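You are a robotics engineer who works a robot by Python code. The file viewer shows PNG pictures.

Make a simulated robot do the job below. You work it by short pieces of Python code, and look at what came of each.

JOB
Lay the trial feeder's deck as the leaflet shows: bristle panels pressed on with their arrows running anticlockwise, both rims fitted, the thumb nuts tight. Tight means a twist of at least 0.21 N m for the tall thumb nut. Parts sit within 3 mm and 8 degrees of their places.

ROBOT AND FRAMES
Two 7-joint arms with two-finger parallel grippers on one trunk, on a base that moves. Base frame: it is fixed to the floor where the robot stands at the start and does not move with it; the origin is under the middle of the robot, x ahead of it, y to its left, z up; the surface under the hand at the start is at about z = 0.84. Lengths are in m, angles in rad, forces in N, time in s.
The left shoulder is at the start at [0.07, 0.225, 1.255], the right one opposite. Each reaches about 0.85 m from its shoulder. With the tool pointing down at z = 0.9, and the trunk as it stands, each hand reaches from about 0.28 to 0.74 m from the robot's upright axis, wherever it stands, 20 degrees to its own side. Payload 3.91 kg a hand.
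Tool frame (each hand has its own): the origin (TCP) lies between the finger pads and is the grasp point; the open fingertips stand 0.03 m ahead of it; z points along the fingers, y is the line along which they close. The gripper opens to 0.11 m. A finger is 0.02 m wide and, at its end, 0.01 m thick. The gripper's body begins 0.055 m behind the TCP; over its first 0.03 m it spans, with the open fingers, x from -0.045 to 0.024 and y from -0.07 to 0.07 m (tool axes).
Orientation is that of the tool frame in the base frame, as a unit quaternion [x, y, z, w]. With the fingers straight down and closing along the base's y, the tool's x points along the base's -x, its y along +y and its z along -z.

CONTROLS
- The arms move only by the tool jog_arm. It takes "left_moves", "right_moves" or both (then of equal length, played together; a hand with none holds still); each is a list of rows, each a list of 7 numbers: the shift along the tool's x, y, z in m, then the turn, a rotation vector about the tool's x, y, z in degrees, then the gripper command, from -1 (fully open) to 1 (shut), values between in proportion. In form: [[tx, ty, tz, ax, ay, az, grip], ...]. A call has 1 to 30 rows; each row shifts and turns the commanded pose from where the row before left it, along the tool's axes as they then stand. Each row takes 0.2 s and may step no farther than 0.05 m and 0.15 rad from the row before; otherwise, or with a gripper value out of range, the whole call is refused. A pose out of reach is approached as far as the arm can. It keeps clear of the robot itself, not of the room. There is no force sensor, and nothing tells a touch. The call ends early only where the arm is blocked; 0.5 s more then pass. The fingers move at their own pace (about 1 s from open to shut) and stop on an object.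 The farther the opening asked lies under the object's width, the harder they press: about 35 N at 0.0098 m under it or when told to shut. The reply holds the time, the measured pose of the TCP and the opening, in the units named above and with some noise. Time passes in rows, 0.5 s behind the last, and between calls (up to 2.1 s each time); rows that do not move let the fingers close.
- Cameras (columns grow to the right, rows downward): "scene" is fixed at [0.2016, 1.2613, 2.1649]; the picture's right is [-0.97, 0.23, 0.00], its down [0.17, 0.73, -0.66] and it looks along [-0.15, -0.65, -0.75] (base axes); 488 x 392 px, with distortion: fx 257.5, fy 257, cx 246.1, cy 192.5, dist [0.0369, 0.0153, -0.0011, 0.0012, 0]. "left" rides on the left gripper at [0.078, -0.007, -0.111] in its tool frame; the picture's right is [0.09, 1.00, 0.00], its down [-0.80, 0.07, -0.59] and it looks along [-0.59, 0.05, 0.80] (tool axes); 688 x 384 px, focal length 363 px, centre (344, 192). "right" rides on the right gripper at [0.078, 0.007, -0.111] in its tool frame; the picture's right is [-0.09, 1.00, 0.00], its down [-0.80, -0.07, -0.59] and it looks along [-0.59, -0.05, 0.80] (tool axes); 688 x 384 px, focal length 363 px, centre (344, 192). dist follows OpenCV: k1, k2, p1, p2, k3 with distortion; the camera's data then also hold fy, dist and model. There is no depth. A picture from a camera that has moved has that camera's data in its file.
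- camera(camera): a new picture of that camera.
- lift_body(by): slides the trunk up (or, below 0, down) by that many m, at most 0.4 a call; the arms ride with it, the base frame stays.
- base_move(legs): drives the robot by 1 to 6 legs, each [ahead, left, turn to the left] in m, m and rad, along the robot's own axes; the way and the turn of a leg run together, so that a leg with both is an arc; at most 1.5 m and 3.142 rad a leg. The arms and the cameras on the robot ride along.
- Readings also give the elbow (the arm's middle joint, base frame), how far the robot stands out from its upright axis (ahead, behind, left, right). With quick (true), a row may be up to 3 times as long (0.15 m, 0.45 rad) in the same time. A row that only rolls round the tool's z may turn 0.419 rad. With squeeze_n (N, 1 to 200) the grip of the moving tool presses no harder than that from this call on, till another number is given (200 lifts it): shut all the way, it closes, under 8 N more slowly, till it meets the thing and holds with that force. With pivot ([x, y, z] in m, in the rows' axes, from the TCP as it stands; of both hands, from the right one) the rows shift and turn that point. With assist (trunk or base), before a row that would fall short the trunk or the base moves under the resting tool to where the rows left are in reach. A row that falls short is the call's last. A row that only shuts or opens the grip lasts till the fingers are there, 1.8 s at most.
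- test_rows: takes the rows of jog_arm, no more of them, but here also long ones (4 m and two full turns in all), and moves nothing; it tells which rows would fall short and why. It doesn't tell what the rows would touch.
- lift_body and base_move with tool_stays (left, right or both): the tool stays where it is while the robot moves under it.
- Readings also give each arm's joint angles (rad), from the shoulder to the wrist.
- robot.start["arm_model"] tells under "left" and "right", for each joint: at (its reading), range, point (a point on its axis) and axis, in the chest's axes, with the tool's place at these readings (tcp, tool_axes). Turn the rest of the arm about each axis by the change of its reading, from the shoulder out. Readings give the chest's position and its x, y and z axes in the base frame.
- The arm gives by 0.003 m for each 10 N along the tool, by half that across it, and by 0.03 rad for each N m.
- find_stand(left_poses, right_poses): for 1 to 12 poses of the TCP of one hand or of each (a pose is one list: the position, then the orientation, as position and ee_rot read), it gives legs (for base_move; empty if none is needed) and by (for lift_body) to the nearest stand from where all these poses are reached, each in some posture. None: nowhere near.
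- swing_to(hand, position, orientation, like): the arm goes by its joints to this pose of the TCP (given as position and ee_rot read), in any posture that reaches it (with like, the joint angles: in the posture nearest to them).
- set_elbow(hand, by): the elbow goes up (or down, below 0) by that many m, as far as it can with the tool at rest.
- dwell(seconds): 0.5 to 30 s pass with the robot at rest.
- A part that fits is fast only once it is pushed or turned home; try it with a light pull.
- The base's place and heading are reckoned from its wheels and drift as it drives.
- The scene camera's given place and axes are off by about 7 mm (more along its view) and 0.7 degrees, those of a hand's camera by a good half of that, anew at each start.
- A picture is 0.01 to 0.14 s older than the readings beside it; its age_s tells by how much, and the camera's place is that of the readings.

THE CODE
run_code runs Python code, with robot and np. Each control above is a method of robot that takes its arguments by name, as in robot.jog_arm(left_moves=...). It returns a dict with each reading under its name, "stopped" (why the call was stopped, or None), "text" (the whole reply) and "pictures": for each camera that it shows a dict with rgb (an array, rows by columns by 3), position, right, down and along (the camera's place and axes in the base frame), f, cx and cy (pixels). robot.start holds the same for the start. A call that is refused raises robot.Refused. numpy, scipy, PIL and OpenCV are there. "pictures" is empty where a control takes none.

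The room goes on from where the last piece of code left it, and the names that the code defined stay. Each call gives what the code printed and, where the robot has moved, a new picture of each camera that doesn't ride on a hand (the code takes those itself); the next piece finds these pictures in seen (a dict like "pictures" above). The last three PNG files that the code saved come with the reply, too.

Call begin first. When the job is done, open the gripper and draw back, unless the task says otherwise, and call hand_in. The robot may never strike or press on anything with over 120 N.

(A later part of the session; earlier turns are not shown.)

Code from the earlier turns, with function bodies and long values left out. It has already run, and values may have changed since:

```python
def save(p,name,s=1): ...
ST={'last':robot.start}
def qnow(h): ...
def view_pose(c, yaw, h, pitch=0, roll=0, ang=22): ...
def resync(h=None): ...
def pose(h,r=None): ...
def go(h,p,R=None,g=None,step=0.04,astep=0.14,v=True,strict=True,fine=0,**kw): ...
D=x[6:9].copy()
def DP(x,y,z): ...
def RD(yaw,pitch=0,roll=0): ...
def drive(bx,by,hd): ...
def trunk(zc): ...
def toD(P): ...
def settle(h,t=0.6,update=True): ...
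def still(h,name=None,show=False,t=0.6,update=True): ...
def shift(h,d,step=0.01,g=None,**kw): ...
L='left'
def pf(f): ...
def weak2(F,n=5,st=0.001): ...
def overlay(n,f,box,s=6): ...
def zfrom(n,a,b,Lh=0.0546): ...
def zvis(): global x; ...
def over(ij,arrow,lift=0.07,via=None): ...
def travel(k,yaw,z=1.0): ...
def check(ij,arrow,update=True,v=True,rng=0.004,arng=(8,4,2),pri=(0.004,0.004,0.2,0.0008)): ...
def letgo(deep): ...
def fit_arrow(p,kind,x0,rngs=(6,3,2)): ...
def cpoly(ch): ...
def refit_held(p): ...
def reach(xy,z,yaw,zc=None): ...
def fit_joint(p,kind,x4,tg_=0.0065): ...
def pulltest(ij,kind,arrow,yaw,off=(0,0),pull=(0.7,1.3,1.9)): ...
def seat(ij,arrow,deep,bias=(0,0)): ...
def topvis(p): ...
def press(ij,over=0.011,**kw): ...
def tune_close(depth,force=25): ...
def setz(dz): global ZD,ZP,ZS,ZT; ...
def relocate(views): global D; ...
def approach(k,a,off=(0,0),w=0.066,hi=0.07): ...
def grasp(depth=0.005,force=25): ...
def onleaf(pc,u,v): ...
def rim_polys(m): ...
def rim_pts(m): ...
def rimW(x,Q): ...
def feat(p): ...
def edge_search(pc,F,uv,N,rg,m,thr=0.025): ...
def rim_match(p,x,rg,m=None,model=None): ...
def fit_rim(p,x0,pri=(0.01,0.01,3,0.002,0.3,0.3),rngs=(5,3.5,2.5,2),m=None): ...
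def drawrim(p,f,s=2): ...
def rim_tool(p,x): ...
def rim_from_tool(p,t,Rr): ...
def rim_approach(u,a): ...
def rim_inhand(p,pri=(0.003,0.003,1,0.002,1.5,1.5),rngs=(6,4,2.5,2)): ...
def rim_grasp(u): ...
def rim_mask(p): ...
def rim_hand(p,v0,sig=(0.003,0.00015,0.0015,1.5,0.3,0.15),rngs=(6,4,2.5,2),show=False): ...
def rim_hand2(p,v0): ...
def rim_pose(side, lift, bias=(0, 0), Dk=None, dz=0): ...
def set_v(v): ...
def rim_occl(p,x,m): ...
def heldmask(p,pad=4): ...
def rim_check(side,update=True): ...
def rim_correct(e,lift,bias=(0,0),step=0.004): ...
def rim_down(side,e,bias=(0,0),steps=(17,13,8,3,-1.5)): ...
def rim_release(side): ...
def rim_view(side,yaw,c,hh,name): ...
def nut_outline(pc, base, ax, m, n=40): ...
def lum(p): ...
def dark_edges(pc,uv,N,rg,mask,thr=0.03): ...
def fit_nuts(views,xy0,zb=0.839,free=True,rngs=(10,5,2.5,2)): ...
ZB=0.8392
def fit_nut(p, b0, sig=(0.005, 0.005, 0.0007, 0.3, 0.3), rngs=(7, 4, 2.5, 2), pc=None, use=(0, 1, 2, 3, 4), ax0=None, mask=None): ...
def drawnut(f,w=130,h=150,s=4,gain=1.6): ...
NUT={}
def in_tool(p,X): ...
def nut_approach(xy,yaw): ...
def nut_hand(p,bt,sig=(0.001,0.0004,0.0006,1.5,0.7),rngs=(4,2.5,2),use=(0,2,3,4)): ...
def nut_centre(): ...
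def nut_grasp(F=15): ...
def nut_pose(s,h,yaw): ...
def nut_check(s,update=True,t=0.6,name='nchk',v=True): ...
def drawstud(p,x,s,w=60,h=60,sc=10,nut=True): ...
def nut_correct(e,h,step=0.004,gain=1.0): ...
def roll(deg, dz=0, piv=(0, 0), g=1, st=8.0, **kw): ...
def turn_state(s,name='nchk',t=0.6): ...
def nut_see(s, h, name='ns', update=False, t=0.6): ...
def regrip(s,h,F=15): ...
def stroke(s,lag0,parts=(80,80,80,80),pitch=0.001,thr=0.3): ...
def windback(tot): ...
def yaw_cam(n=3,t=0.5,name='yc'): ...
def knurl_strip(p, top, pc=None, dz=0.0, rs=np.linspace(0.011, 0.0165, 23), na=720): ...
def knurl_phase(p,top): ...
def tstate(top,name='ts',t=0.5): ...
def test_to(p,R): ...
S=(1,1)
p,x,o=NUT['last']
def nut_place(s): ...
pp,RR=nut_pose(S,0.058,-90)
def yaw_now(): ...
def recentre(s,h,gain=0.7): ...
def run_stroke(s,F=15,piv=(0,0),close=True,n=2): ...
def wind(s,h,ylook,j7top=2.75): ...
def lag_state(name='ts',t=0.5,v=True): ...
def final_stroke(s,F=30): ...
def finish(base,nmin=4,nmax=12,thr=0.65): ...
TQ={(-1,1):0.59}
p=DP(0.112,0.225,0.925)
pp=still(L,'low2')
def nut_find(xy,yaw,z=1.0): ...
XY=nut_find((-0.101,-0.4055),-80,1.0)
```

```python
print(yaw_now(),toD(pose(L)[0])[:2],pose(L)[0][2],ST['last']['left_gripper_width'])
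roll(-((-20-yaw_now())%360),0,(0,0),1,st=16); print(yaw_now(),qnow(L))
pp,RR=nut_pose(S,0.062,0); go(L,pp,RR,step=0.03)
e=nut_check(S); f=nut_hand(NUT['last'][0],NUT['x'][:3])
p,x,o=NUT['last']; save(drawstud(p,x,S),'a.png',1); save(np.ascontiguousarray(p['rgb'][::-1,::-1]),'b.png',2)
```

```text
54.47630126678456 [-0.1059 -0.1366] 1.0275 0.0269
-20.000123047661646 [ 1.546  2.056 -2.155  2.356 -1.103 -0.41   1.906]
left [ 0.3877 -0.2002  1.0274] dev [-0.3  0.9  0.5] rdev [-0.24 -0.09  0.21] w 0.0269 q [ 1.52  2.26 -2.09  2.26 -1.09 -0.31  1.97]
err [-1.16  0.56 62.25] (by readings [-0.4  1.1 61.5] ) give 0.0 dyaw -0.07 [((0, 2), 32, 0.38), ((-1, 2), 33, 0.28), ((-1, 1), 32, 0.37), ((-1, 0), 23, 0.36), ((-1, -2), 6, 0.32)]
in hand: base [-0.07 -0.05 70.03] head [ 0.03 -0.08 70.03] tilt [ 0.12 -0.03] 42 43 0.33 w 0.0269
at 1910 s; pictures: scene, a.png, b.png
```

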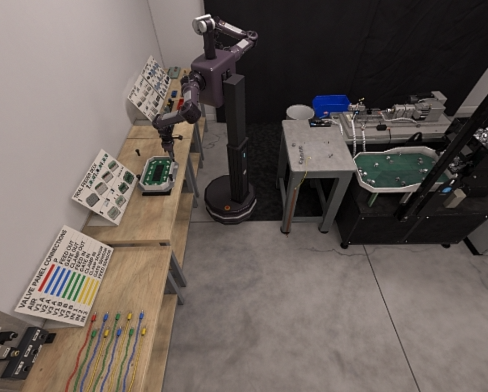

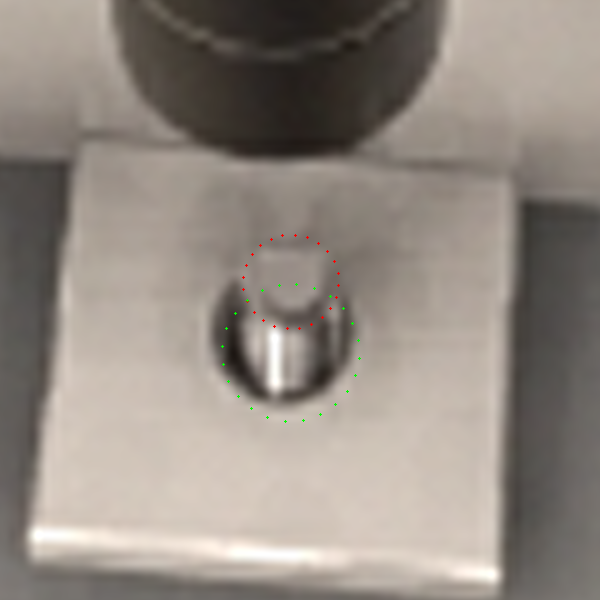

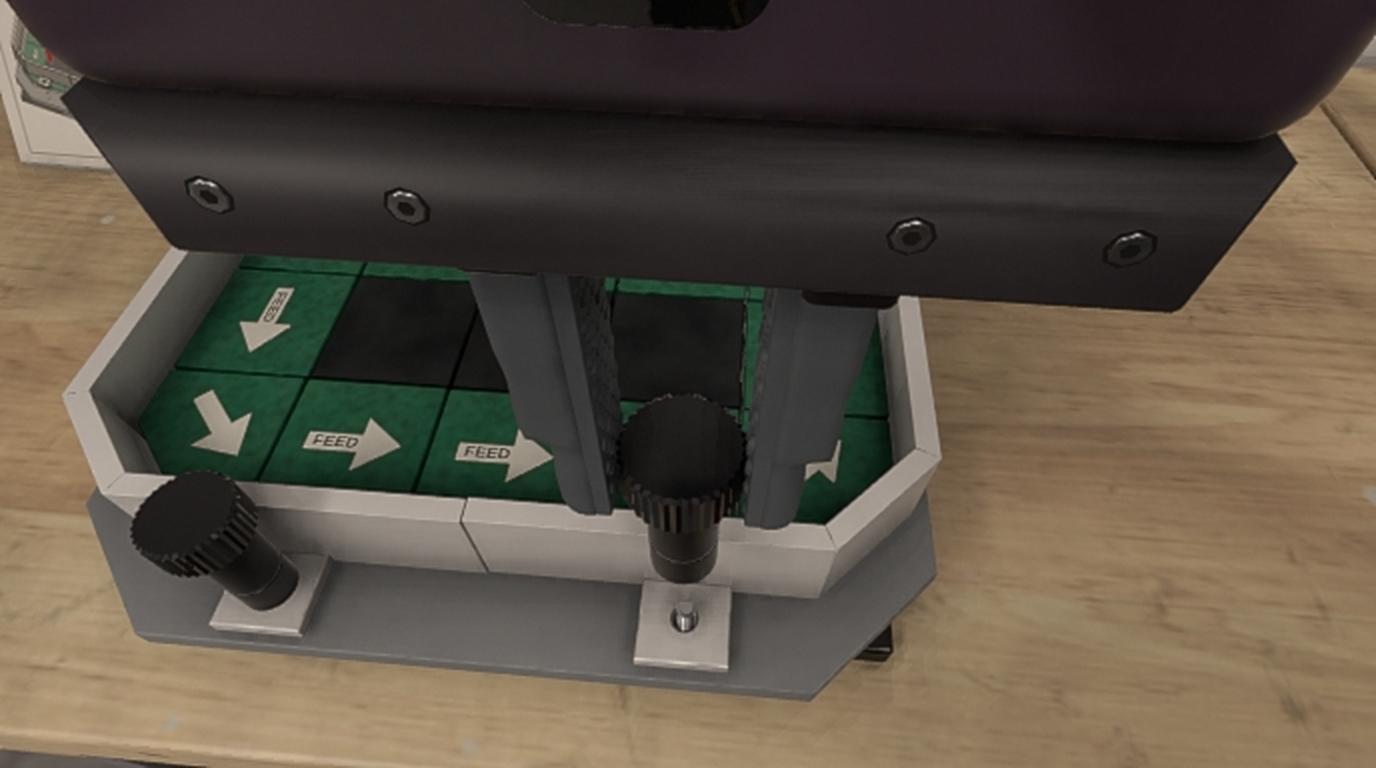

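```python
e,hc=nut_place(S)
print(robot.test_rows(left_moves=[[0,0,0,0,0,20,1]]*13+[[0,0,0,0,0,-20,1]]*15)['text'],qnow(L))
```

```text
err [-1.03  0.48 62.23] (by readings [-0.3  1.2 61.5] ) give 0.0 dyaw -0.09 [((0, 2), 32, 0.4), ((-1, 2), 33, 0.28), ((-1, 1), 32, 0.36), ((-1, 0), 23, 0.37), ((-1, -2), 6, 0.27)]
err [ 0.38  1.09 29.92] (by readings [ 0.7  0.1 29.7] ) give -0.2 dyaw -0.12 [((0, 2), 15, 0.31), ((-1, 2), 33, 0.27), ((-1, 1), 32, 0.38), ((-1, 0), 24, 0.32), ((-1, -2), 7, 0.12)]
err [-0.32 -0.31 22.62] (by readings [ 0.   0.1 22.1] ) give -0.1 dyaw 0.09 [((0, 2), 7, 0.27), ((-1, 2), 30, 0.27), ((-1, 1), 32, 0.35), ((-1, 0), 24, 0.41), ((-1, -1), 13, 0.87), ((-1, -2), 6, 0.31)]
err [-0.08  0.57 20.26] (by readings [ 0.7  0.1 19.9] ) give -0.4 dyaw 0.13 [((0, 2), 6, 0.31), ((-1, 2), 30, 0.25), ((-1, 1), 32, 0.35), ((-1, 0), 24, 0.37), ((-1, -1), 16, 0.58), ((-1, -2), 7, 0.12)]
err [-0.07 -0.   16.06] (by readings [ 0.3 -0.2 16.1] ) give -0.6 dyaw 0.02 [((-1, 2), 30, 0.24), ((-1, 1), 32, 0.35), ((-1, 0), 24, 0.39), ((-1, -1), 16, 0.58), ((-1, -2), 7, 0.18)]
cmd 14.8 err [ 0.09  0.13 14.66] (by readings [-0.3  0.1 14.2] ) give 0.4 dyaw -0.08 [((-1, 2), 30, 0.25), ((-1, 1), 32, 0.31), ((-1, 0), 24, 0.32), ((-1, -1), 17, 0.57), ((-1, -2), 7, 0.2)]
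cmd 13.1 err [ 0.19 -0.1  13.3 ] (by readings [ 0.2  0.4 11.6] ) give 0.5 dyaw 0.04 [((-1, 2), 30, 0.23), ((-1, 1), 32, 0.34), ((-1, 0), 24, 0.33), ((-1, -1), 16, 0.47), ((-1, -2), 7, 0.25)]
cmd 11.4 err [-0.79 -0.34 12.63] (by readings [ 0.3 -0.2 12.7] ) give 0.9 dyaw 0.03 [((-1, 2), 28, 0.21), ((-1, 1), 32, 0.36), ((-1, 0), 24, 0.36), ((-1, -1), 18, 0.47)]
cmd 9.7 err [-0.73 -0.34 12.61] (by readings [ 0.4 -0.3 12.7] ) give 2.6 dyaw 0.02 [((-1, 2), 28, 0.21), ((-1, 1), 32, 0.34), ((-1, 0), 24, 0.35), ((-1, -1), 18, 0.47)]
in hand: base [-0.04  0.21 70.44] head [-0.23  0.06 70.44] tilt [-0.24 -0.19] 38 47 0.59 w 0.0269
every row is in reach [ 1.552  2.145 -2.293  2.14  -0.904 -0.363  1.922]
at 1923 s; pictures: scene, z.png
```

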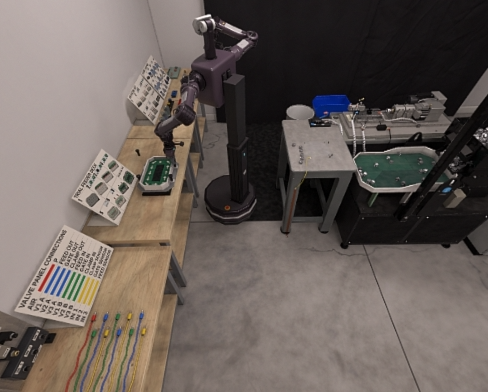

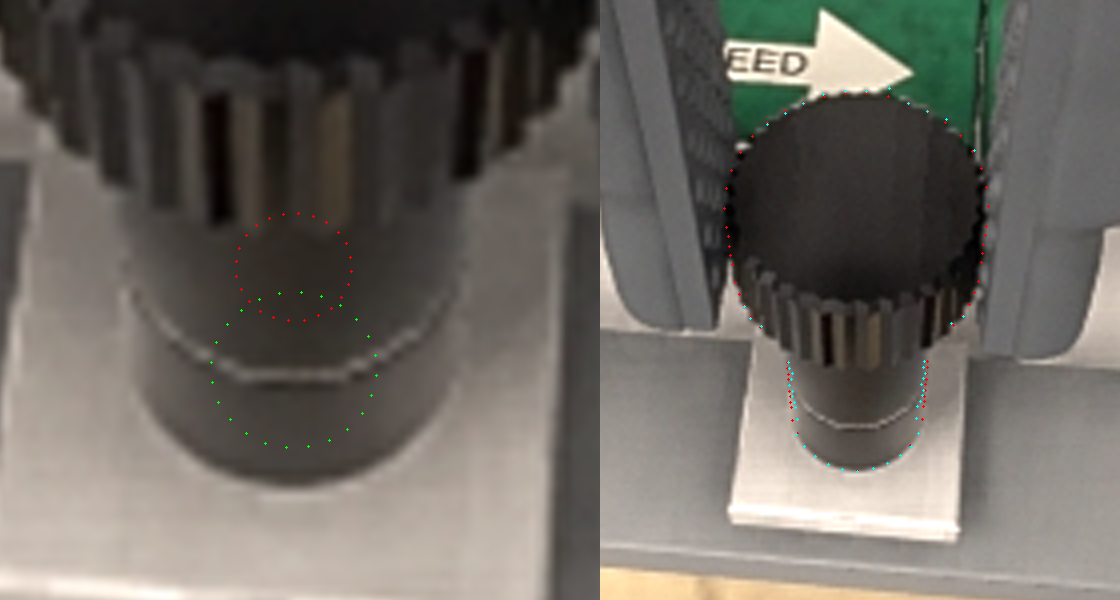

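```python
shift(L,[0,0,0.001],0.001); turn_state(S)
TURN=run_stroke(S,close=False,piv=(-0.0002,0.0001)); shift(L,[0,0,0.0012],0.001); ims=[]
for k in range(3):
    ims.append(drawnut(wind(S,11.5-TURN/360,0),110,150)); TURN+=run_stroke(S); print('turned',TURN)
ims.append(drawnut(wind(S,11.5-TURN/360,0),110,150)); save(np.hstack(ims),'z.png',1); print(qnow(L))
```

```text
yaw   -0.0 j7  1.922 e [-0.8 -0.3 12.6] cmd [ 0.3 -0.5 10.5] zread 12.1 lag cam 0.07 read -0.00 w 0.0269 pts 102
yaw -135.3 j7 -0.351 e [ 0.8  0.7 12. ] cmd [ 0.5 -0.1 10.1] zread 10.6 lag cam 0.06 read 0.02 w 0.0269 pts 92
yaw   89.4 j7 -2.642 e [ 0.4 -1.  11.7] cmd [ 0.6 -0.6  9.7] zread 11.1 lag cam -0.05 read -0.10 w 0.0267 pts 155
yaw 0 stud in tool [ 0.8  -0.25 70.55] h expected 10.7 seen 11.2 31 35 0.42 pts 105
yaw   38.6 j7  2.552 e [ 0.7 -0.2 11.9] cmd [-0.  -0.6 10.2] zread 10.6 lag cam 0.27 read 0.24 w 0.027 pts 99
yaw -114.7 j7  0.002 e [-0.2 -0.2 11.7] cmd [-0.  -0.6  9.8] zread 11.3 lag cam 0.23 read 0.14 w 0.027 pts 117
yaw   91.9 j7 -2.606 e [ 0.4  0.1 11. ] cmd [-0.  -0.6  9.4] zread 10.7 lag cam -0.11 read -0.17 w 0.027 pts 149
turned 577.1976828147913
yaw 0 stud in tool [ 0.08 -0.06 71.67] h expected 9.9 seen 9.2 34 36 0.43 pts 105
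yaw   38.6 j7  2.560 e [ 0.1 -0.8 11. ] cmd [-0.  -0.6  8.5] zread 10.3 lag cam 0.23 read -0.01 w 0.0266 pts 95
yaw -115.0 j7  0.007 e [ 0.3  0.8 10.9] cmd [-0.  -0.6  8.1] zread 9.8 lag cam -0.34 read -0.35 w 0.0264 pts 116
yaw   91.5 j7 -2.608 e [ 0.4 -0.7 10. ] cmd [-0.  -0.6  7.6] zread 9.4 lag cam -0.31 read -0.37 w 0.0264 pts 153
turned 884.3030610049125
yaw 0 stud in tool [-0.13 -0.15 71.99] h expected 9.0 seen 8.6 30 35 0.46 pts 106
yaw   38.4 j7  2.546 e [ 0.2 -0.3  9.4] cmd [-0.  -0.6  6.5] zread 8.1 lag cam -0.28 read -0.37 w 0.0263 pts 86
yaw -114.8 j7  0.003 e [0.1 0.3 9.3] cmd [-0.  -0.6  6. ] zread 7.7 lag cam -0.24 read -0.31 w 0.0263 pts 110
yaw   92.1 j7 -2.597 e [ 0.4 -0.4  8.7] cmd [-0.  -0.6  5.6] zread 8.3 lag cam -0.27 read -0.21 w 0.0263 pts 150
turned 1190.6062982818505
yaw 0 stud in tool [ 0.01 -0.15 71.87] h expected 8.2 seen 9.2 32 36 0.4 pts 106
[ 1.655  2.185 -2.354  2.122 -0.949 -0.398  2.548]
at 2000 s; pictures: scene, z.png
```

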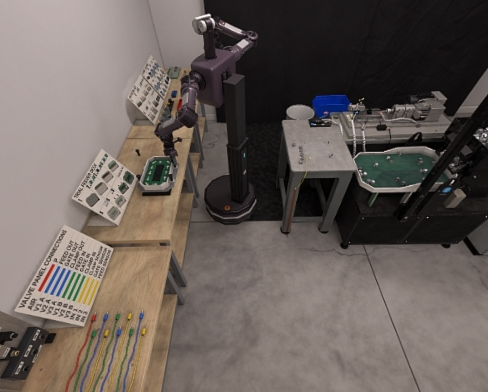

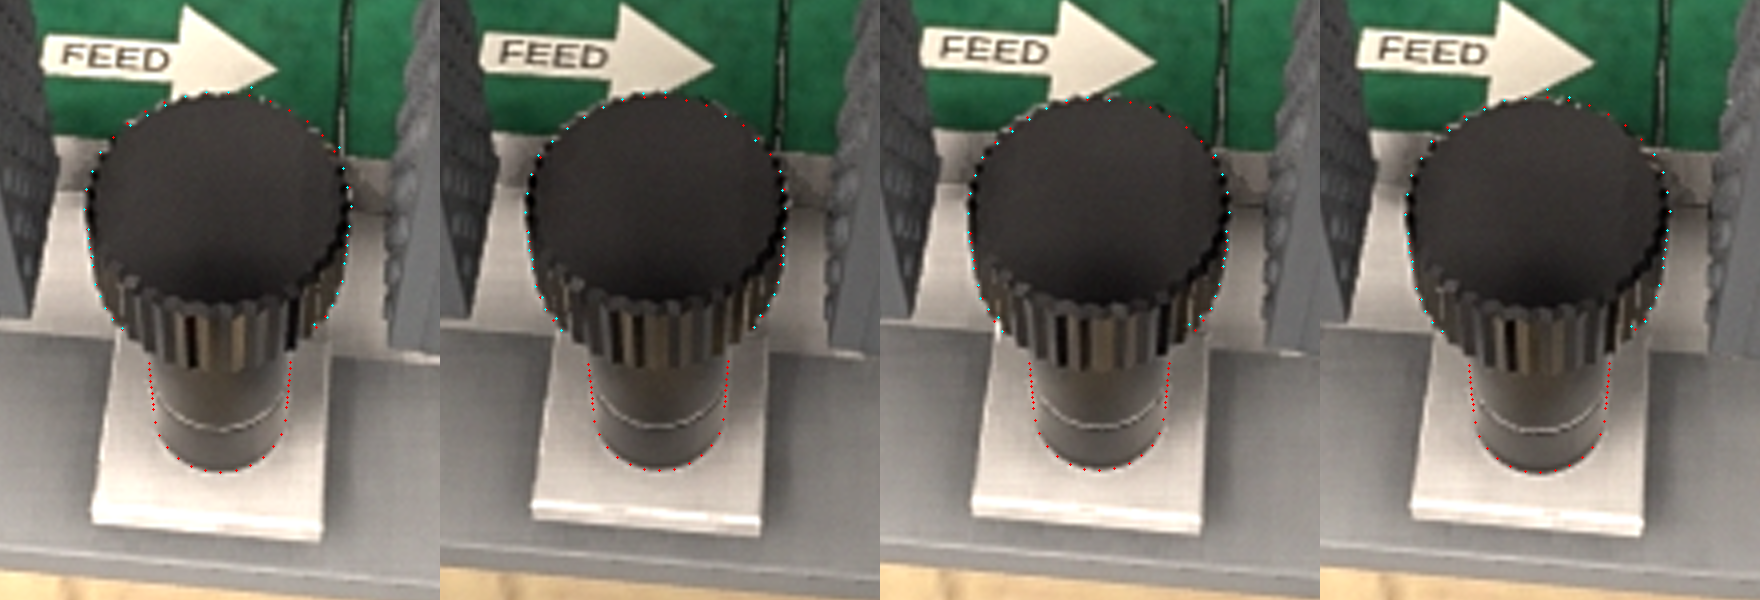

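```python
for k in range(3):
    tot,base,res=final_stroke(S); TURN+=tot; print(TURN,res)
    if res: break
    f=wind(S,max(7.0,11.5-TURN/360),0)
if res and qnow(L)[6]>-2.2: TQ[S]=finish(base)
print(TQ,qnow(L))
```

```text
cmd    38.3 lag cam -0.37 read -0.42 j7  2.538 knurl -2.66 (0.034) w 0.0262 z 7.5 pts 85
cmd    22.3 lag cam -0.19 read -0.29 j7  2.279 knurl -3.26 (0.018) w 0.0262 z 7.3 pts 70
cmd     6.3 lag cam -0.46 read -0.46 j7  2.005 knurl -3.01 (0.036) w 0.0262 z 7.5 pts 115
cmd    -9.7 lag cam -0.28 read -0.34 j7  1.751 knurl -3.22 (0.024) w 0.0262 z 7.0 pts 135
cmd   -25.7 lag cam -0.19 read -0.21 j7  1.482 knurl -4.09 (0.019) w 0.0262 z 7.2 pts 97
cmd   -41.7 lag cam -0.37 read -0.39 j7  1.222 knurl -4.27 (0.033) w 0.0262 z 7.5 pts 136
cmd   -57.7 lag cam -0.01 read -0.14 j7  0.953 knurl -4.30 (0.045) w 0.0262 z 7.6 pts 106
cmd   -73.7 lag cam -0.29 read -0.33 j7  0.684 knurl -4.29 (0.055) w 0.0262 z 7.4 pts 132
cmd   -89.7 lag cam -0.12 read -0.08 j7  0.422 knurl -4.25 (0.064) w 0.0262 z 7.6 pts 121
cmd  -105.7 lag cam -0.12 read -0.18 j7  0.161 knurl -4.38 (0.078) w 0.0262 z 7.4 pts 114
cmd  -121.7 lag cam -0.14 read -0.28 j7 -0.113 knurl -4.15 (0.058) w 0.0262 z 7.3 pts 104
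cmd  -137.7 lag cam -0.25 read -0.20 j7 -0.382 knurl -3.17 (0.014) w 0.0262 z 7.4 pts 85
cmd  -153.7 lag cam -0.49 read -0.50 j7 -0.653 knurl -0.90 (0.024) w 0.0262 z 6.9 pts 49
cmd  -169.7 lag cam -0.49 read -0.33 j7 -0.922 knurl  3.00 (0.017) w 0.0262 z 7.5 pts 42
cmd   174.3 lag cam -0.36 read -0.36 j7 -1.197 knurl  4.92 (0.043) w 0.0262 z 7.2 pts 80
cmd   158.3 lag cam -0.16 read -0.18 j7 -1.466 knurl  4.86 (0.050) w 0.0262 z 7.0 pts 103
cmd   142.3 lag cam -0.01 read -0.13 j7 -1.742 knurl  5.00 (0.035) w 0.0262 z 6.8 pts 117
cmd   126.3 lag cam  0.04 read -0.01 j7 -2.007 knurl -4.99 (0.026) w 0.0262 z 6.9 pts 110
cmd   110.3 lag cam -0.32 read -0.27 j7 -2.283 knurl  4.14 (0.042) w 0.0262 z 7.1 pts 98
cmd    94.3 lag cam -0.05 read -0.09 j7 -2.550 knurl  3.75 (0.061) w 0.0261 z 7.1 pts 136
cmd    78.3 lag cam  0.16 read  0.14 j7 -2.819 knurl  2.12 (0.077) w 0.0257 z 7.2 pts 143
1510.6062982818505 False
yaw 0 stud in tool [-0.24  0.01 71.49] h expected 7.3 seen 7.0 34 37 0.41 pts 105
cmd    37.6 lag cam -0.02 read -0.04 j7  2.559 knurl  1.47 (0.048) w 0.0266 z 7.7 pts 85
cmd    21.6 lag cam  0.10 read -0.01 j7  2.300 knurl  2.58 (0.015) w 0.0266 z 7.8 pts 70
cmd     5.6 lag cam  0.07 read -0.06 j7  2.033 knurl  2.24 (0.029) w 0.0266 z 7.5 pts 114
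cmd   -10.4 lag cam  0.16 read  0.07 j7  1.768 knurl -0.65 (0.026) w 0.0264 z 7.0 pts 135
cmd   -26.4 lag cam -0.18 read -0.29 j7  1.504 knurl -1.01 (0.030) w 0.0264 z 7.6 pts 98
cmd   -42.4 lag cam -0.07 read  0.00 j7  1.223 knurl -2.30 (0.043) w 0.0264 z 7.6 pts 135
cmd   -58.4 lag cam  0.25 read  0.29 j7  0.967 knurl  3.17 (0.041) w 0.0267 z 7.8 pts 111
cmd   -74.4 lag cam  0.39 read  0.42 j7  0.709 knurl -2.46 (0.015) w 0.0261 z 7.7 pts 129
cmd   -90.4 lag cam  0.33 read  0.34 j7  0.440 knurl  4.15 (0.066) w 0.0267 z 8.0 pts 122
cmd  -106.4 lag cam  0.15 read  0.06 j7  0.164 knurl  0.12 (0.092) w 0.0260 z 7.7 pts 120
cmd  -122.4 lag cam  0.18 read  0.11 j7 -0.103 knurl -0.85 (0.035) w 0.0260 z 7.7 pts 104
cmd  -138.4 lag cam  0.24 read  0.33 j7 -0.384 knurl -0.91 (0.015) w 0.0266 z 7.6 pts 85
cmd  -154.4 lag cam  0.37 read  0.37 j7 -0.648 knurl -3.57 (0.082) w 0.0257 z 7.4 pts 49
cmd  -170.4 lag cam  0.46 read  0.53 j7 -0.930 knurl -3.34 (0.005) w 0.0266 z 7.5 pts 40
cmd   173.6 lag cam  0.22 read  0.16 j7 -1.204 knurl -0.64 (0.062) w 0.0260 z 7.2 pts 82
cmd   157.6 lag cam  0.48 read  0.42 j7 -1.480 knurl  3.49 (0.060) w 0.0267 z 7.3 pts 103
cmd   141.6 lag cam  0.59 read  0.46 j7 -1.749 knurl -2.16 (0.035) w 0.0260 z 7.1 pts 116
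cmd   125.6 lag cam  0.27 read  0.17 j7 -2.019 knurl  1.87 (0.028) w 0.0265 z 7.2 pts 111
cmd   109.6 lag cam  0.64 read  0.63 j7 -2.285 knurl -4.01 (0.045) w 0.0261 z 7.2 pts 103
cmd    93.6 lag cam  0.34 read  0.33 j7 -2.555 knurl -0.46 (0.043) w 0.0264 z 7.4 pts 135
cmd    77.6 lag cam  0.79 read  0.74 j7 -2.840 knurl  4.19 (0.047) w 0.0260 z 8.0 pts 145
resistance after 320 base 0.24250087470800707
1830.6062982818505 True
{(-1, 1): 0.59, (1, 1): np.float64(0.5745242059545749)} [ 0.894  1.925 -1.936  2.142 -0.557 -0.271 -2.84 ]
at 2064 s; pictures: scene
```

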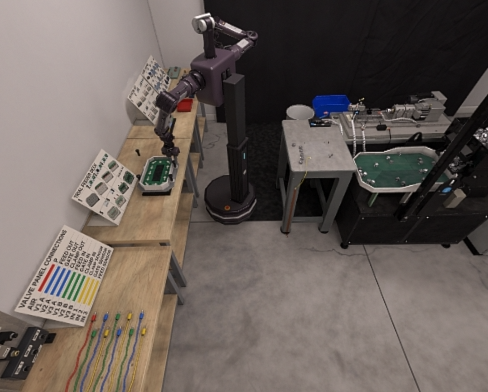

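```python
TQ[S]=finish(base,nmax=0); lag_state()
f=wind(S,7.0,0,j7top=2.0); save(drawnut(f,110,150),'z.png',1); print(TQ,qnow(L),yaw_now())
```

```text
yaw [78.334 78.322] j7 [np.float64(-2.84), np.float64(-2.84)] w 0.026 pos [-106.1  -70.   974.4] q [ 0.894  1.925 -1.936  2.142 -0.557 -0.271]
yaw [77.299 77.31 ] j7 [np.float64(-2.854), np.float64(-2.854)] w 0.0373 pos [-106.7  -70.5  974. ] q [ 0.892  1.923 -1.934  2.142 -0.559 -0.271]
spring-back 1.024 deg -> 0.60 Nm; j7 0.014 rad
cmd    77.6 lag cam -0.25 read -0.25 j7 -2.854 knurl  4.10 (0.062) w 0.0373 z 7.5 pts 131
yaw -4 stud in tool [-0.07  0.17 70.79] h expected 7.0 seen 7.7 29 34 0.48 pts 123
{(-1, 1): 0.59, (1, 1): np.float64(0.5745242059545749), (-1, -1): np.float64(0.5954822933042471)} [ 1.382  2.042 -2.255  2.126 -0.754 -0.332  1.888] -4.323980076532024
at 2072 s; pictures: scene, z.png
```

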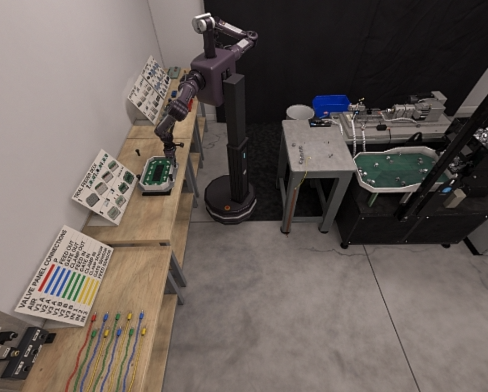

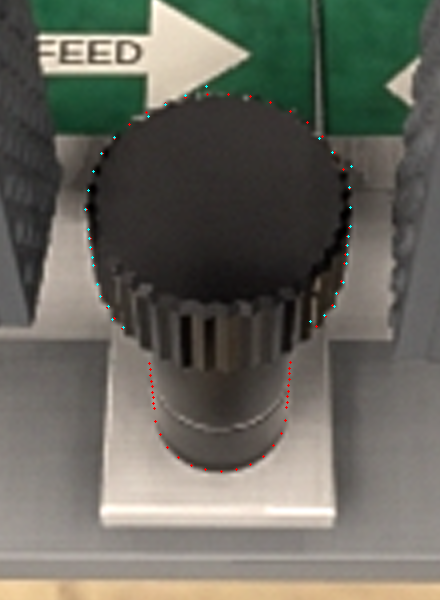

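```python
shift(L,[0,0,0.07],0.012); settle(L); resync(L)
go(L,DP(0.0,-0.2,1.05),RD(-60),v=False)
XY=nut_find((0.224,-0.281),-50,1.0)
```

```text
large deviation [-0.3  1.7  5.1]
left [ 0.6346 -0.4369  1.    ] dev [-1.4 -3.  -1.1] rdev [0.15 0.45 0.02] w 0.1103 q [ 1.35  1.02 -1.82  1.25 -1.13  0.02  1.43]
[ 0.2241 -0.2778] 0.8390100890473924 71 71 0.16
at 2079 s; pictures: scene, a.png, b.png
```

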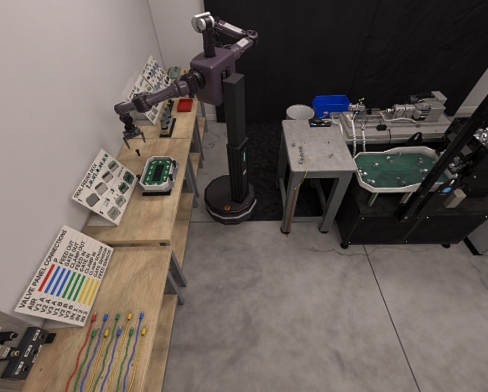

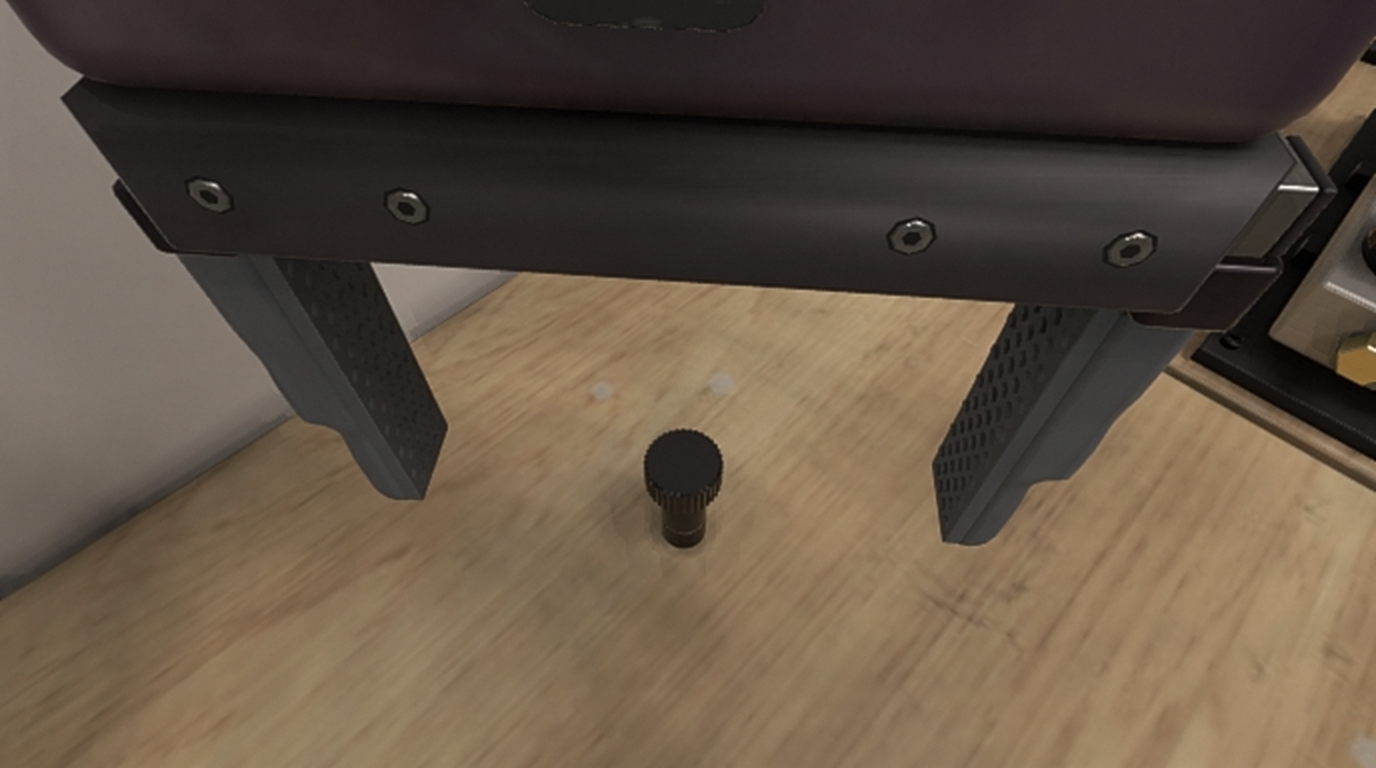

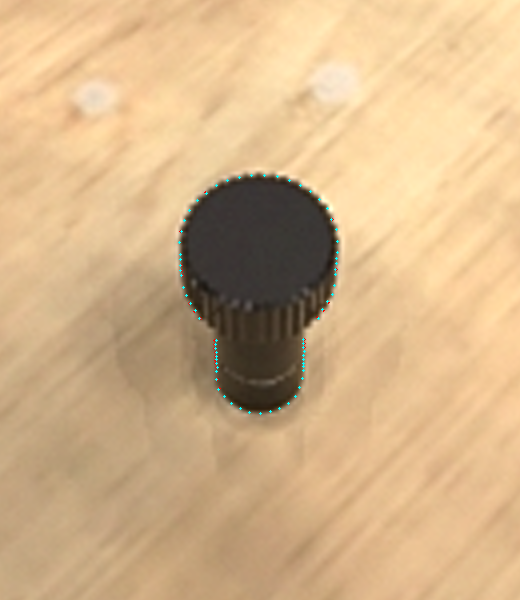

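```python
nut_approach(XY,-50); nut_centre(); nut_grasp()
assert 0.025<ST['last']['left_gripper_width']<0.028
shift(L,[0,0,1.03-pose(L)[0][2]],0.02)
S=(1,-1); pp,RR=nut_pose(S,0.062,-90); go(L,pp,RR,step=0.03)
e=nut_check(S)
p,x,o=NUT['last']; save(drawstud(p,x,S),'a.png',1); save(np.ascontiguousarray(p['rgb'][::-1,::-1]),'b.png',2)
```

```text
[ 0.2243 -0.2765] z 0.8392 67 71 0.33 in tool [ -0.3  -1.  123.1]
[ 0.2239 -0.2765] z 0.8382 68 71 0.34 in tool [-1.1 -1.9 92.2]
[ 0.2237 -0.2794] z 0.8373 70 71 0.29 in tool [-2.4 -1.7 71.5]
in tool [-2.44 -1.29 71.51] 71 71 0.29
in tool [-0.22 -0.63 71.37] 70 71 0.3
in tool [ 0.69  0.88 70.68] 71 71 0.28
in hand: base [ 0.19  0.33 71.  ] head [ 0.44  0.13 71.  ] tilt [ 0.32 -0.25] 44 47 0.32 w 0.0262
in hand: base [ 0.08  0.36 71.24] head [ 0.25  0.17 71.24] tilt [ 0.22 -0.24] 46 48 0.26 w 0.0262
left [ 0.5938 -0.2512  1.0289] dev [-0.8  1.8 -0.2] rdev [0.   0.   0.23] w 0.0262 q [ 1.35  1.6  -1.8   1.6  -1.12 -0.01  0.49]
err [-1.01 -0.01 62.98] (by readings [-1.1 -0.  61.1] ) give -0.1 dyaw -0.05 [((1, -1), 32, 0.25), ((1, -2), 33, 0.26), ((0, -2), 32, 0.34), ((-1, -1), 29, 0.27), ((-1, -2), 32, 0.2)]
at 2097 s; pictures: scene, z.png, a.png, b.png
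```

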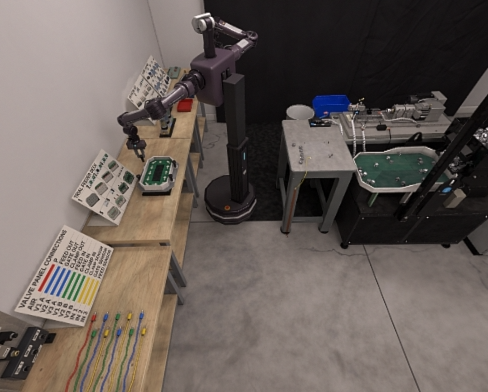

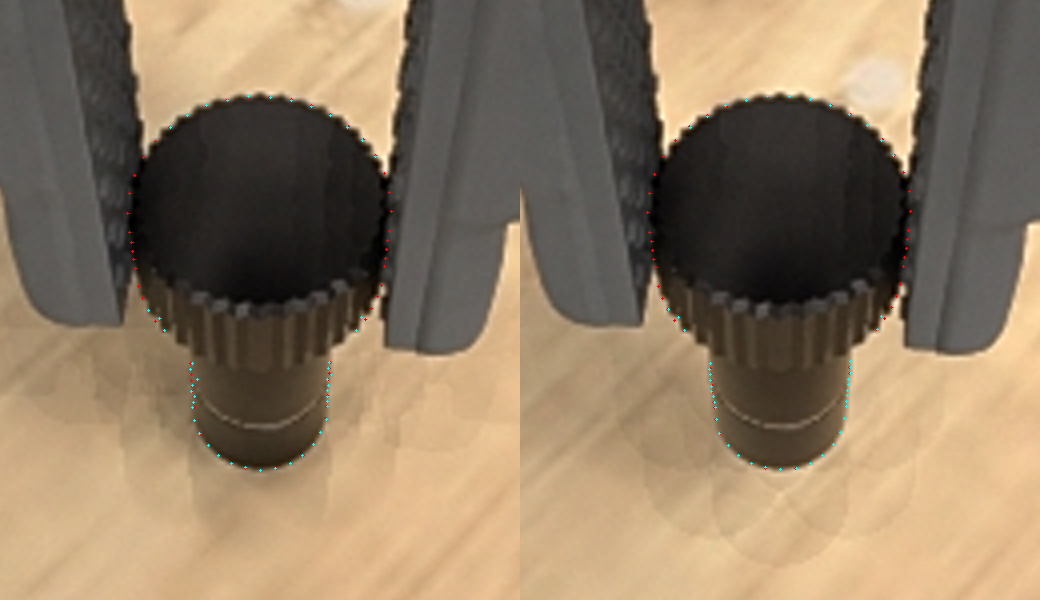

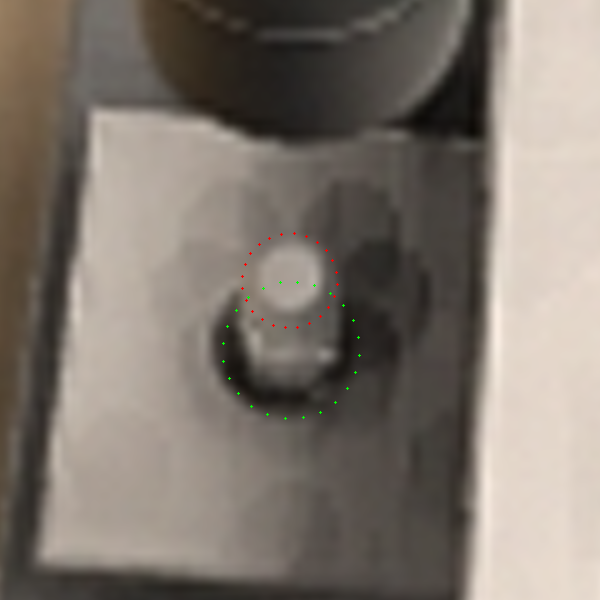

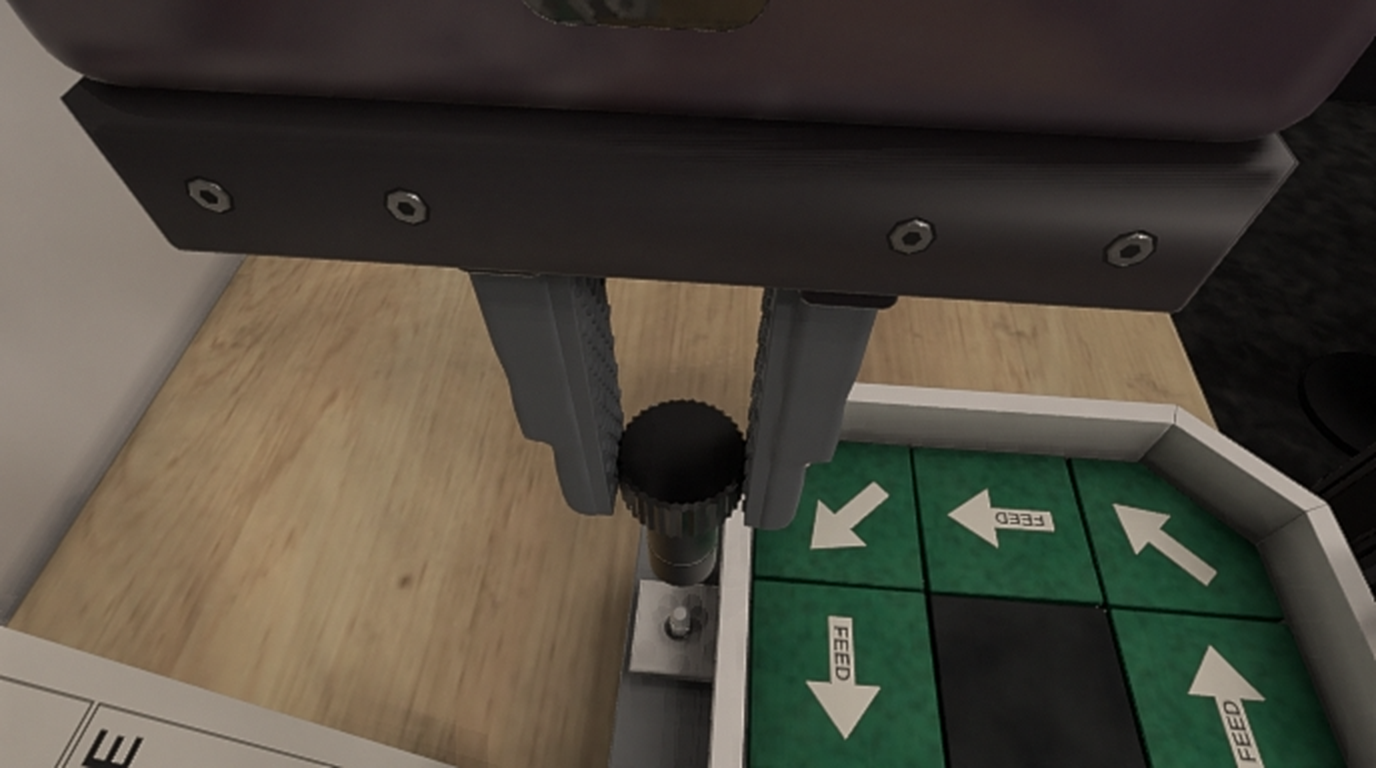

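```python
e,hc=nut_place(S)
print(robot.test_rows(left_moves=[[0,0,0,0,0,20,1]]*9+[[0,0,0,0,0,-20,1]]*15)['text'],qnow(L))
```

```text
err [-0.78 -0.24 62.89] (by readings [-1.1 -0.1 61.1] ) give -0.2 dyaw -0.07 [((1, -1), 32, 0.25), ((1, -2), 33, 0.25), ((0, -2), 32, 0.32), ((-1, -1), 29, 0.27), ((-1, -2), 30, 0.2)]
err [ 1.06 -1.66 28.48] (by readings [ 0.7 -1.1 27.2] ) give -0.0 dyaw -0.04 [((1, -1), 32, 0.26), ((1, -2), 33, 0.24), ((0, -2), 32, 0.34), ((-1, -1), 32, 0.29), ((-1, -2), 28, 0.21)]
err [-0.38  0.24 23.5 ] (by readings [-1.   0.3 23.4] ) give -0.6 dyaw 0.04 [((1, -1), 32, 0.23), ((1, -2), 31, 0.24), ((0, -2), 32, 0.32), ((-1, -1), 32, 0.28), ((-1, -2), 20, 0.23)]
err [ 0.36  0.07 19.58] (by readings [-1.  -0.2 19.4] ) give -0.8 dyaw 0.07 [((1, -1), 32, 0.24), ((1, -2), 33, 0.22), ((0, -2), 32, 0.34), ((-1, -1), 26, 0.26), ((-1, -2), 17, 0.18)]
err [ 0.2   0.09 16.8 ] (by readings [-0.3  0.7 16.3] ) give 0.5 dyaw -0.09 [((1, -1), 32, 0.27), ((1, -2), 33, 0.22), ((0, -2), 32, 0.34), ((-1, -1), 21, 0.27), ((-1, -2), 25, 0.23)]
cmd 14.8 err [ 0.1   0.66 15.76] (by readings [-0.3  0.3 15. ] ) give 0.6 dyaw 0.03 [((1, -1), 32, 0.27), ((1, -2), 32, 0.25), ((0, -2), 32, 0.36), ((-1, -1), 21, 0.25), ((-1, -2), 19, 0.2)]
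cmd 13.1 err [ 0.12 -0.1  13.51] (by readings [-0.8  1.2 12. ] ) give -0.6 dyaw 0.10 [((1, -1), 32, 0.25), ((1, -2), 33, 0.27), ((0, -2), 32, 0.33), ((-1, -1), 18, 0.28), ((-1, -2), 26, 0.2)]
cmd 11.4 err [ 0.06  0.59 12.53] (by readings [-0.2  0.8 12.6] ) give 1.5 dyaw -0.07 [((1, -1), 32, 0.28), ((1, -2), 33, 0.25), ((0, -2), 32, 0.36), ((-1, -1), 18, 0.29), ((-1, -2), 19, 0.15)]
cmd 9.7 err [ 0.07  0.63 12.54] (by readings [-0.1  0.9 12.5] ) give 3.2 dyaw -0.08 [((1, -1), 32, 0.27), ((1, -2), 33, 0.24), ((0, -2), 32, 0.37), ((-1, -1), 18, 0.32), ((-1, -2), 18, 0.13)]
in hand: base [-0.2   0.65 72.14] head [-0.1   0.18 72.14] tilt [ 0.13 -0.58] 39 42 0.5 w 0.0262
every row is in reach [ 1.246  1.503 -1.857  1.499 -0.958  0.017  0.497]
at 2110 s; pictures: scene, z.png
```

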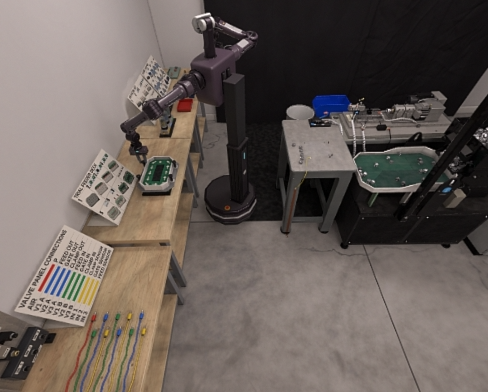

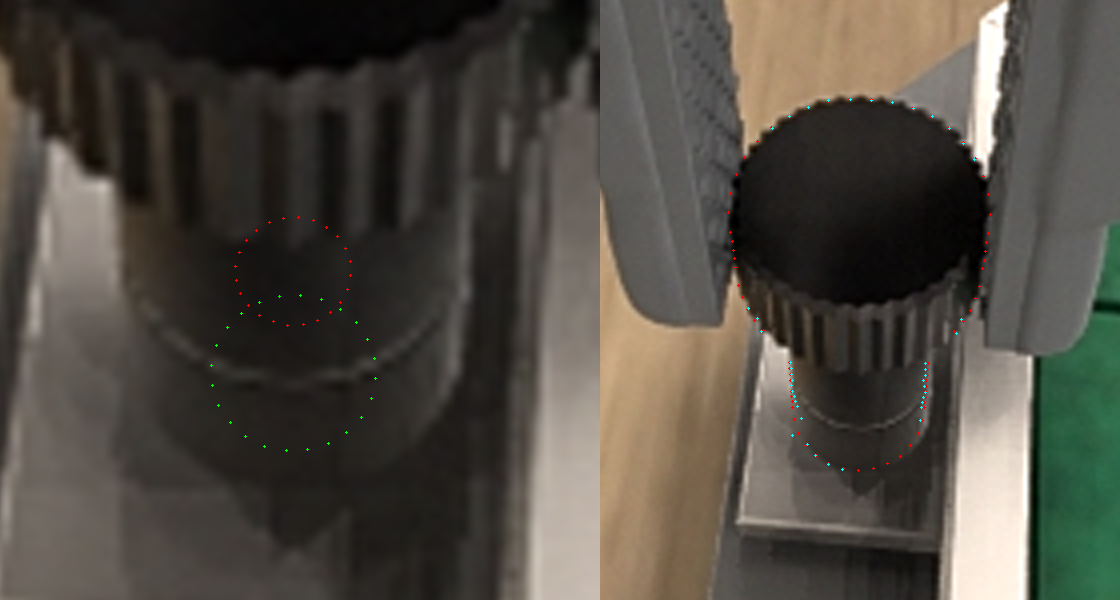

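```python
shift(L,[0,0,0.001],0.001); turn_state(S)
TURN=run_stroke(S,close=False,piv=(0.0001,0.0002)); shift(L,[0,0,0.0012],0.001); ims=[]
for k in range(4):
    f=wind(S,11.6-TURN/360,-90); ims.append(drawnut(f,110,150)); TURN+=run_stroke(S); print('turned',TURN)
f=wind(S,11.6-TURN/360,-90); ims.append(drawnut(f,110,150)); save(np.hstack(ims[1:]),'z.png',1); print(qnow(L))
```

```text
yaw  -89.9 j7  0.499 e [ 0.1  0.6 12.5] cmd [ 0.2  0.9 10. ] zread 12.2 lag cam 0.13 read 0.10 w 0.0262 pts 133
yaw  175.6 j7 -1.150 e [ 0.6 -0.3 11.7] cmd [0.  0.8 9.8] zread 11.8 lag cam -0.14 read -0.28 w 0.0262 pts 116
yaw   81.1 j7 -2.801 e [-0.3 -1.  11.8] cmd [-0.1  1.   9.5] zread 11.6 lag cam -0.31 read -0.33 w 0.0268 pts 159
yaw -90 stud in tool [-0.33  0.73 72.68] h expected 11.1 seen 11.3 38 40 0.34 pts 121
yaw   39.4 j7  2.731 e [ 0.5 -0.1 10.4] cmd [0.8 1.  9.3] zread 9.7 lag cam -0.11 read -0.08 w 0.0269 pts 124
yaw -119.1 j7 -0.030 e [-0.4 -0.4 10. ] cmd [0.8 1.  8.8] zread 8.3 lag cam -0.18 read -0.14 w 0.0269 pts 106
yaw   82.5 j7 -2.791 e [ 0.1 -0.3  9.7] cmd [0.8 1.  8.4] zread 9.8 lag cam 0.02 read 0.04 w 0.0269 pts 154
turned 505.9217331005169
yaw -90 stud in tool [-0.26 -0.1  71.28] h expected 10.2 seen 10.6 35 36 0.31 pts 125
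yaw   40.1 j7  2.730 e [ 0.  -0.3 10. ] cmd [0.8 1.  7.9] zread 10.5 lag cam -0.10 read -0.08 w 0.0262 pts 125
yaw -118.3 j7 -0.031 e [-0.1 -0.1  9.9] cmd [0.8 1.  7.5] zread 10.1 lag cam 0.08 read 0.02 w 0.0262 pts 105
yaw   83.2 j7 -2.791 e [ 0.1 -0.5  9.5] cmd [0.8 1.  7. ] zread 9.5 lag cam 0.17 read 0.03 w 0.0262 pts 161
turned 822.7673938078622
yaw -90 stud in tool [-0.44  0.01 71.44] h expected 9.3 seen 10.1 33 36 0.33 pts 126
yaw   40.9 j7  2.737 e [ 0.1 -0.2  9.5] cmd [0.8 0.7 6.4] zread 9.2 lag cam 0.06 read 0.07 w 0.027 pts 128
yaw -117.7 j7 -0.024 e [-0.3 -0.2  9.6] cmd [0.8 0.7 5.9] zread 8.8 lag cam 0.24 read 0.14 w 0.027 pts 107
yaw   83.6 j7 -2.791 e [ 0.1 -0.6  9.2] cmd [0.8 0.7 5.5] zread 8.7 lag cam 0.10 read 0.04 w 0.027 pts 159
turned 1140.014124971799
yaw -90 stud in tool [-0.2  -0.12 71.83] h expected 8.4 seen 8.4 35 36 0.3 pts 121
yaw   41.2 j7  2.728 e [-0.3 -0.6  8.4] cmd [0.8 0.7 4.5] zread 7.1 lag cam 0.28 read 0.31 w 0.0268 pts 130
yaw -117.1 j7 -0.030 e [-0.1  0.2  8.1] cmd [0.8 0.7 4. ] zread 6.7 lag cam 0.03 read 0.05 w 0.0264 pts 106
yaw   84.5 j7 -2.784 e [-0.2 -0.6  7.4] cmd [0.8 0.7 3.6] zread 7.9 lag cam 0.10 read 0.10 w 0.0263 pts 162
turned 1456.745194120118
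yaw -90 stud in tool [ 0.68 -0.42 72.43] h expected 7.6 seen 8.1 34 35 0.39 pts 126
[ 0.253  1.47  -0.787  1.471 -1.026 -0.047  2.728]
at 2207 s; pictures: scene, z.png
```

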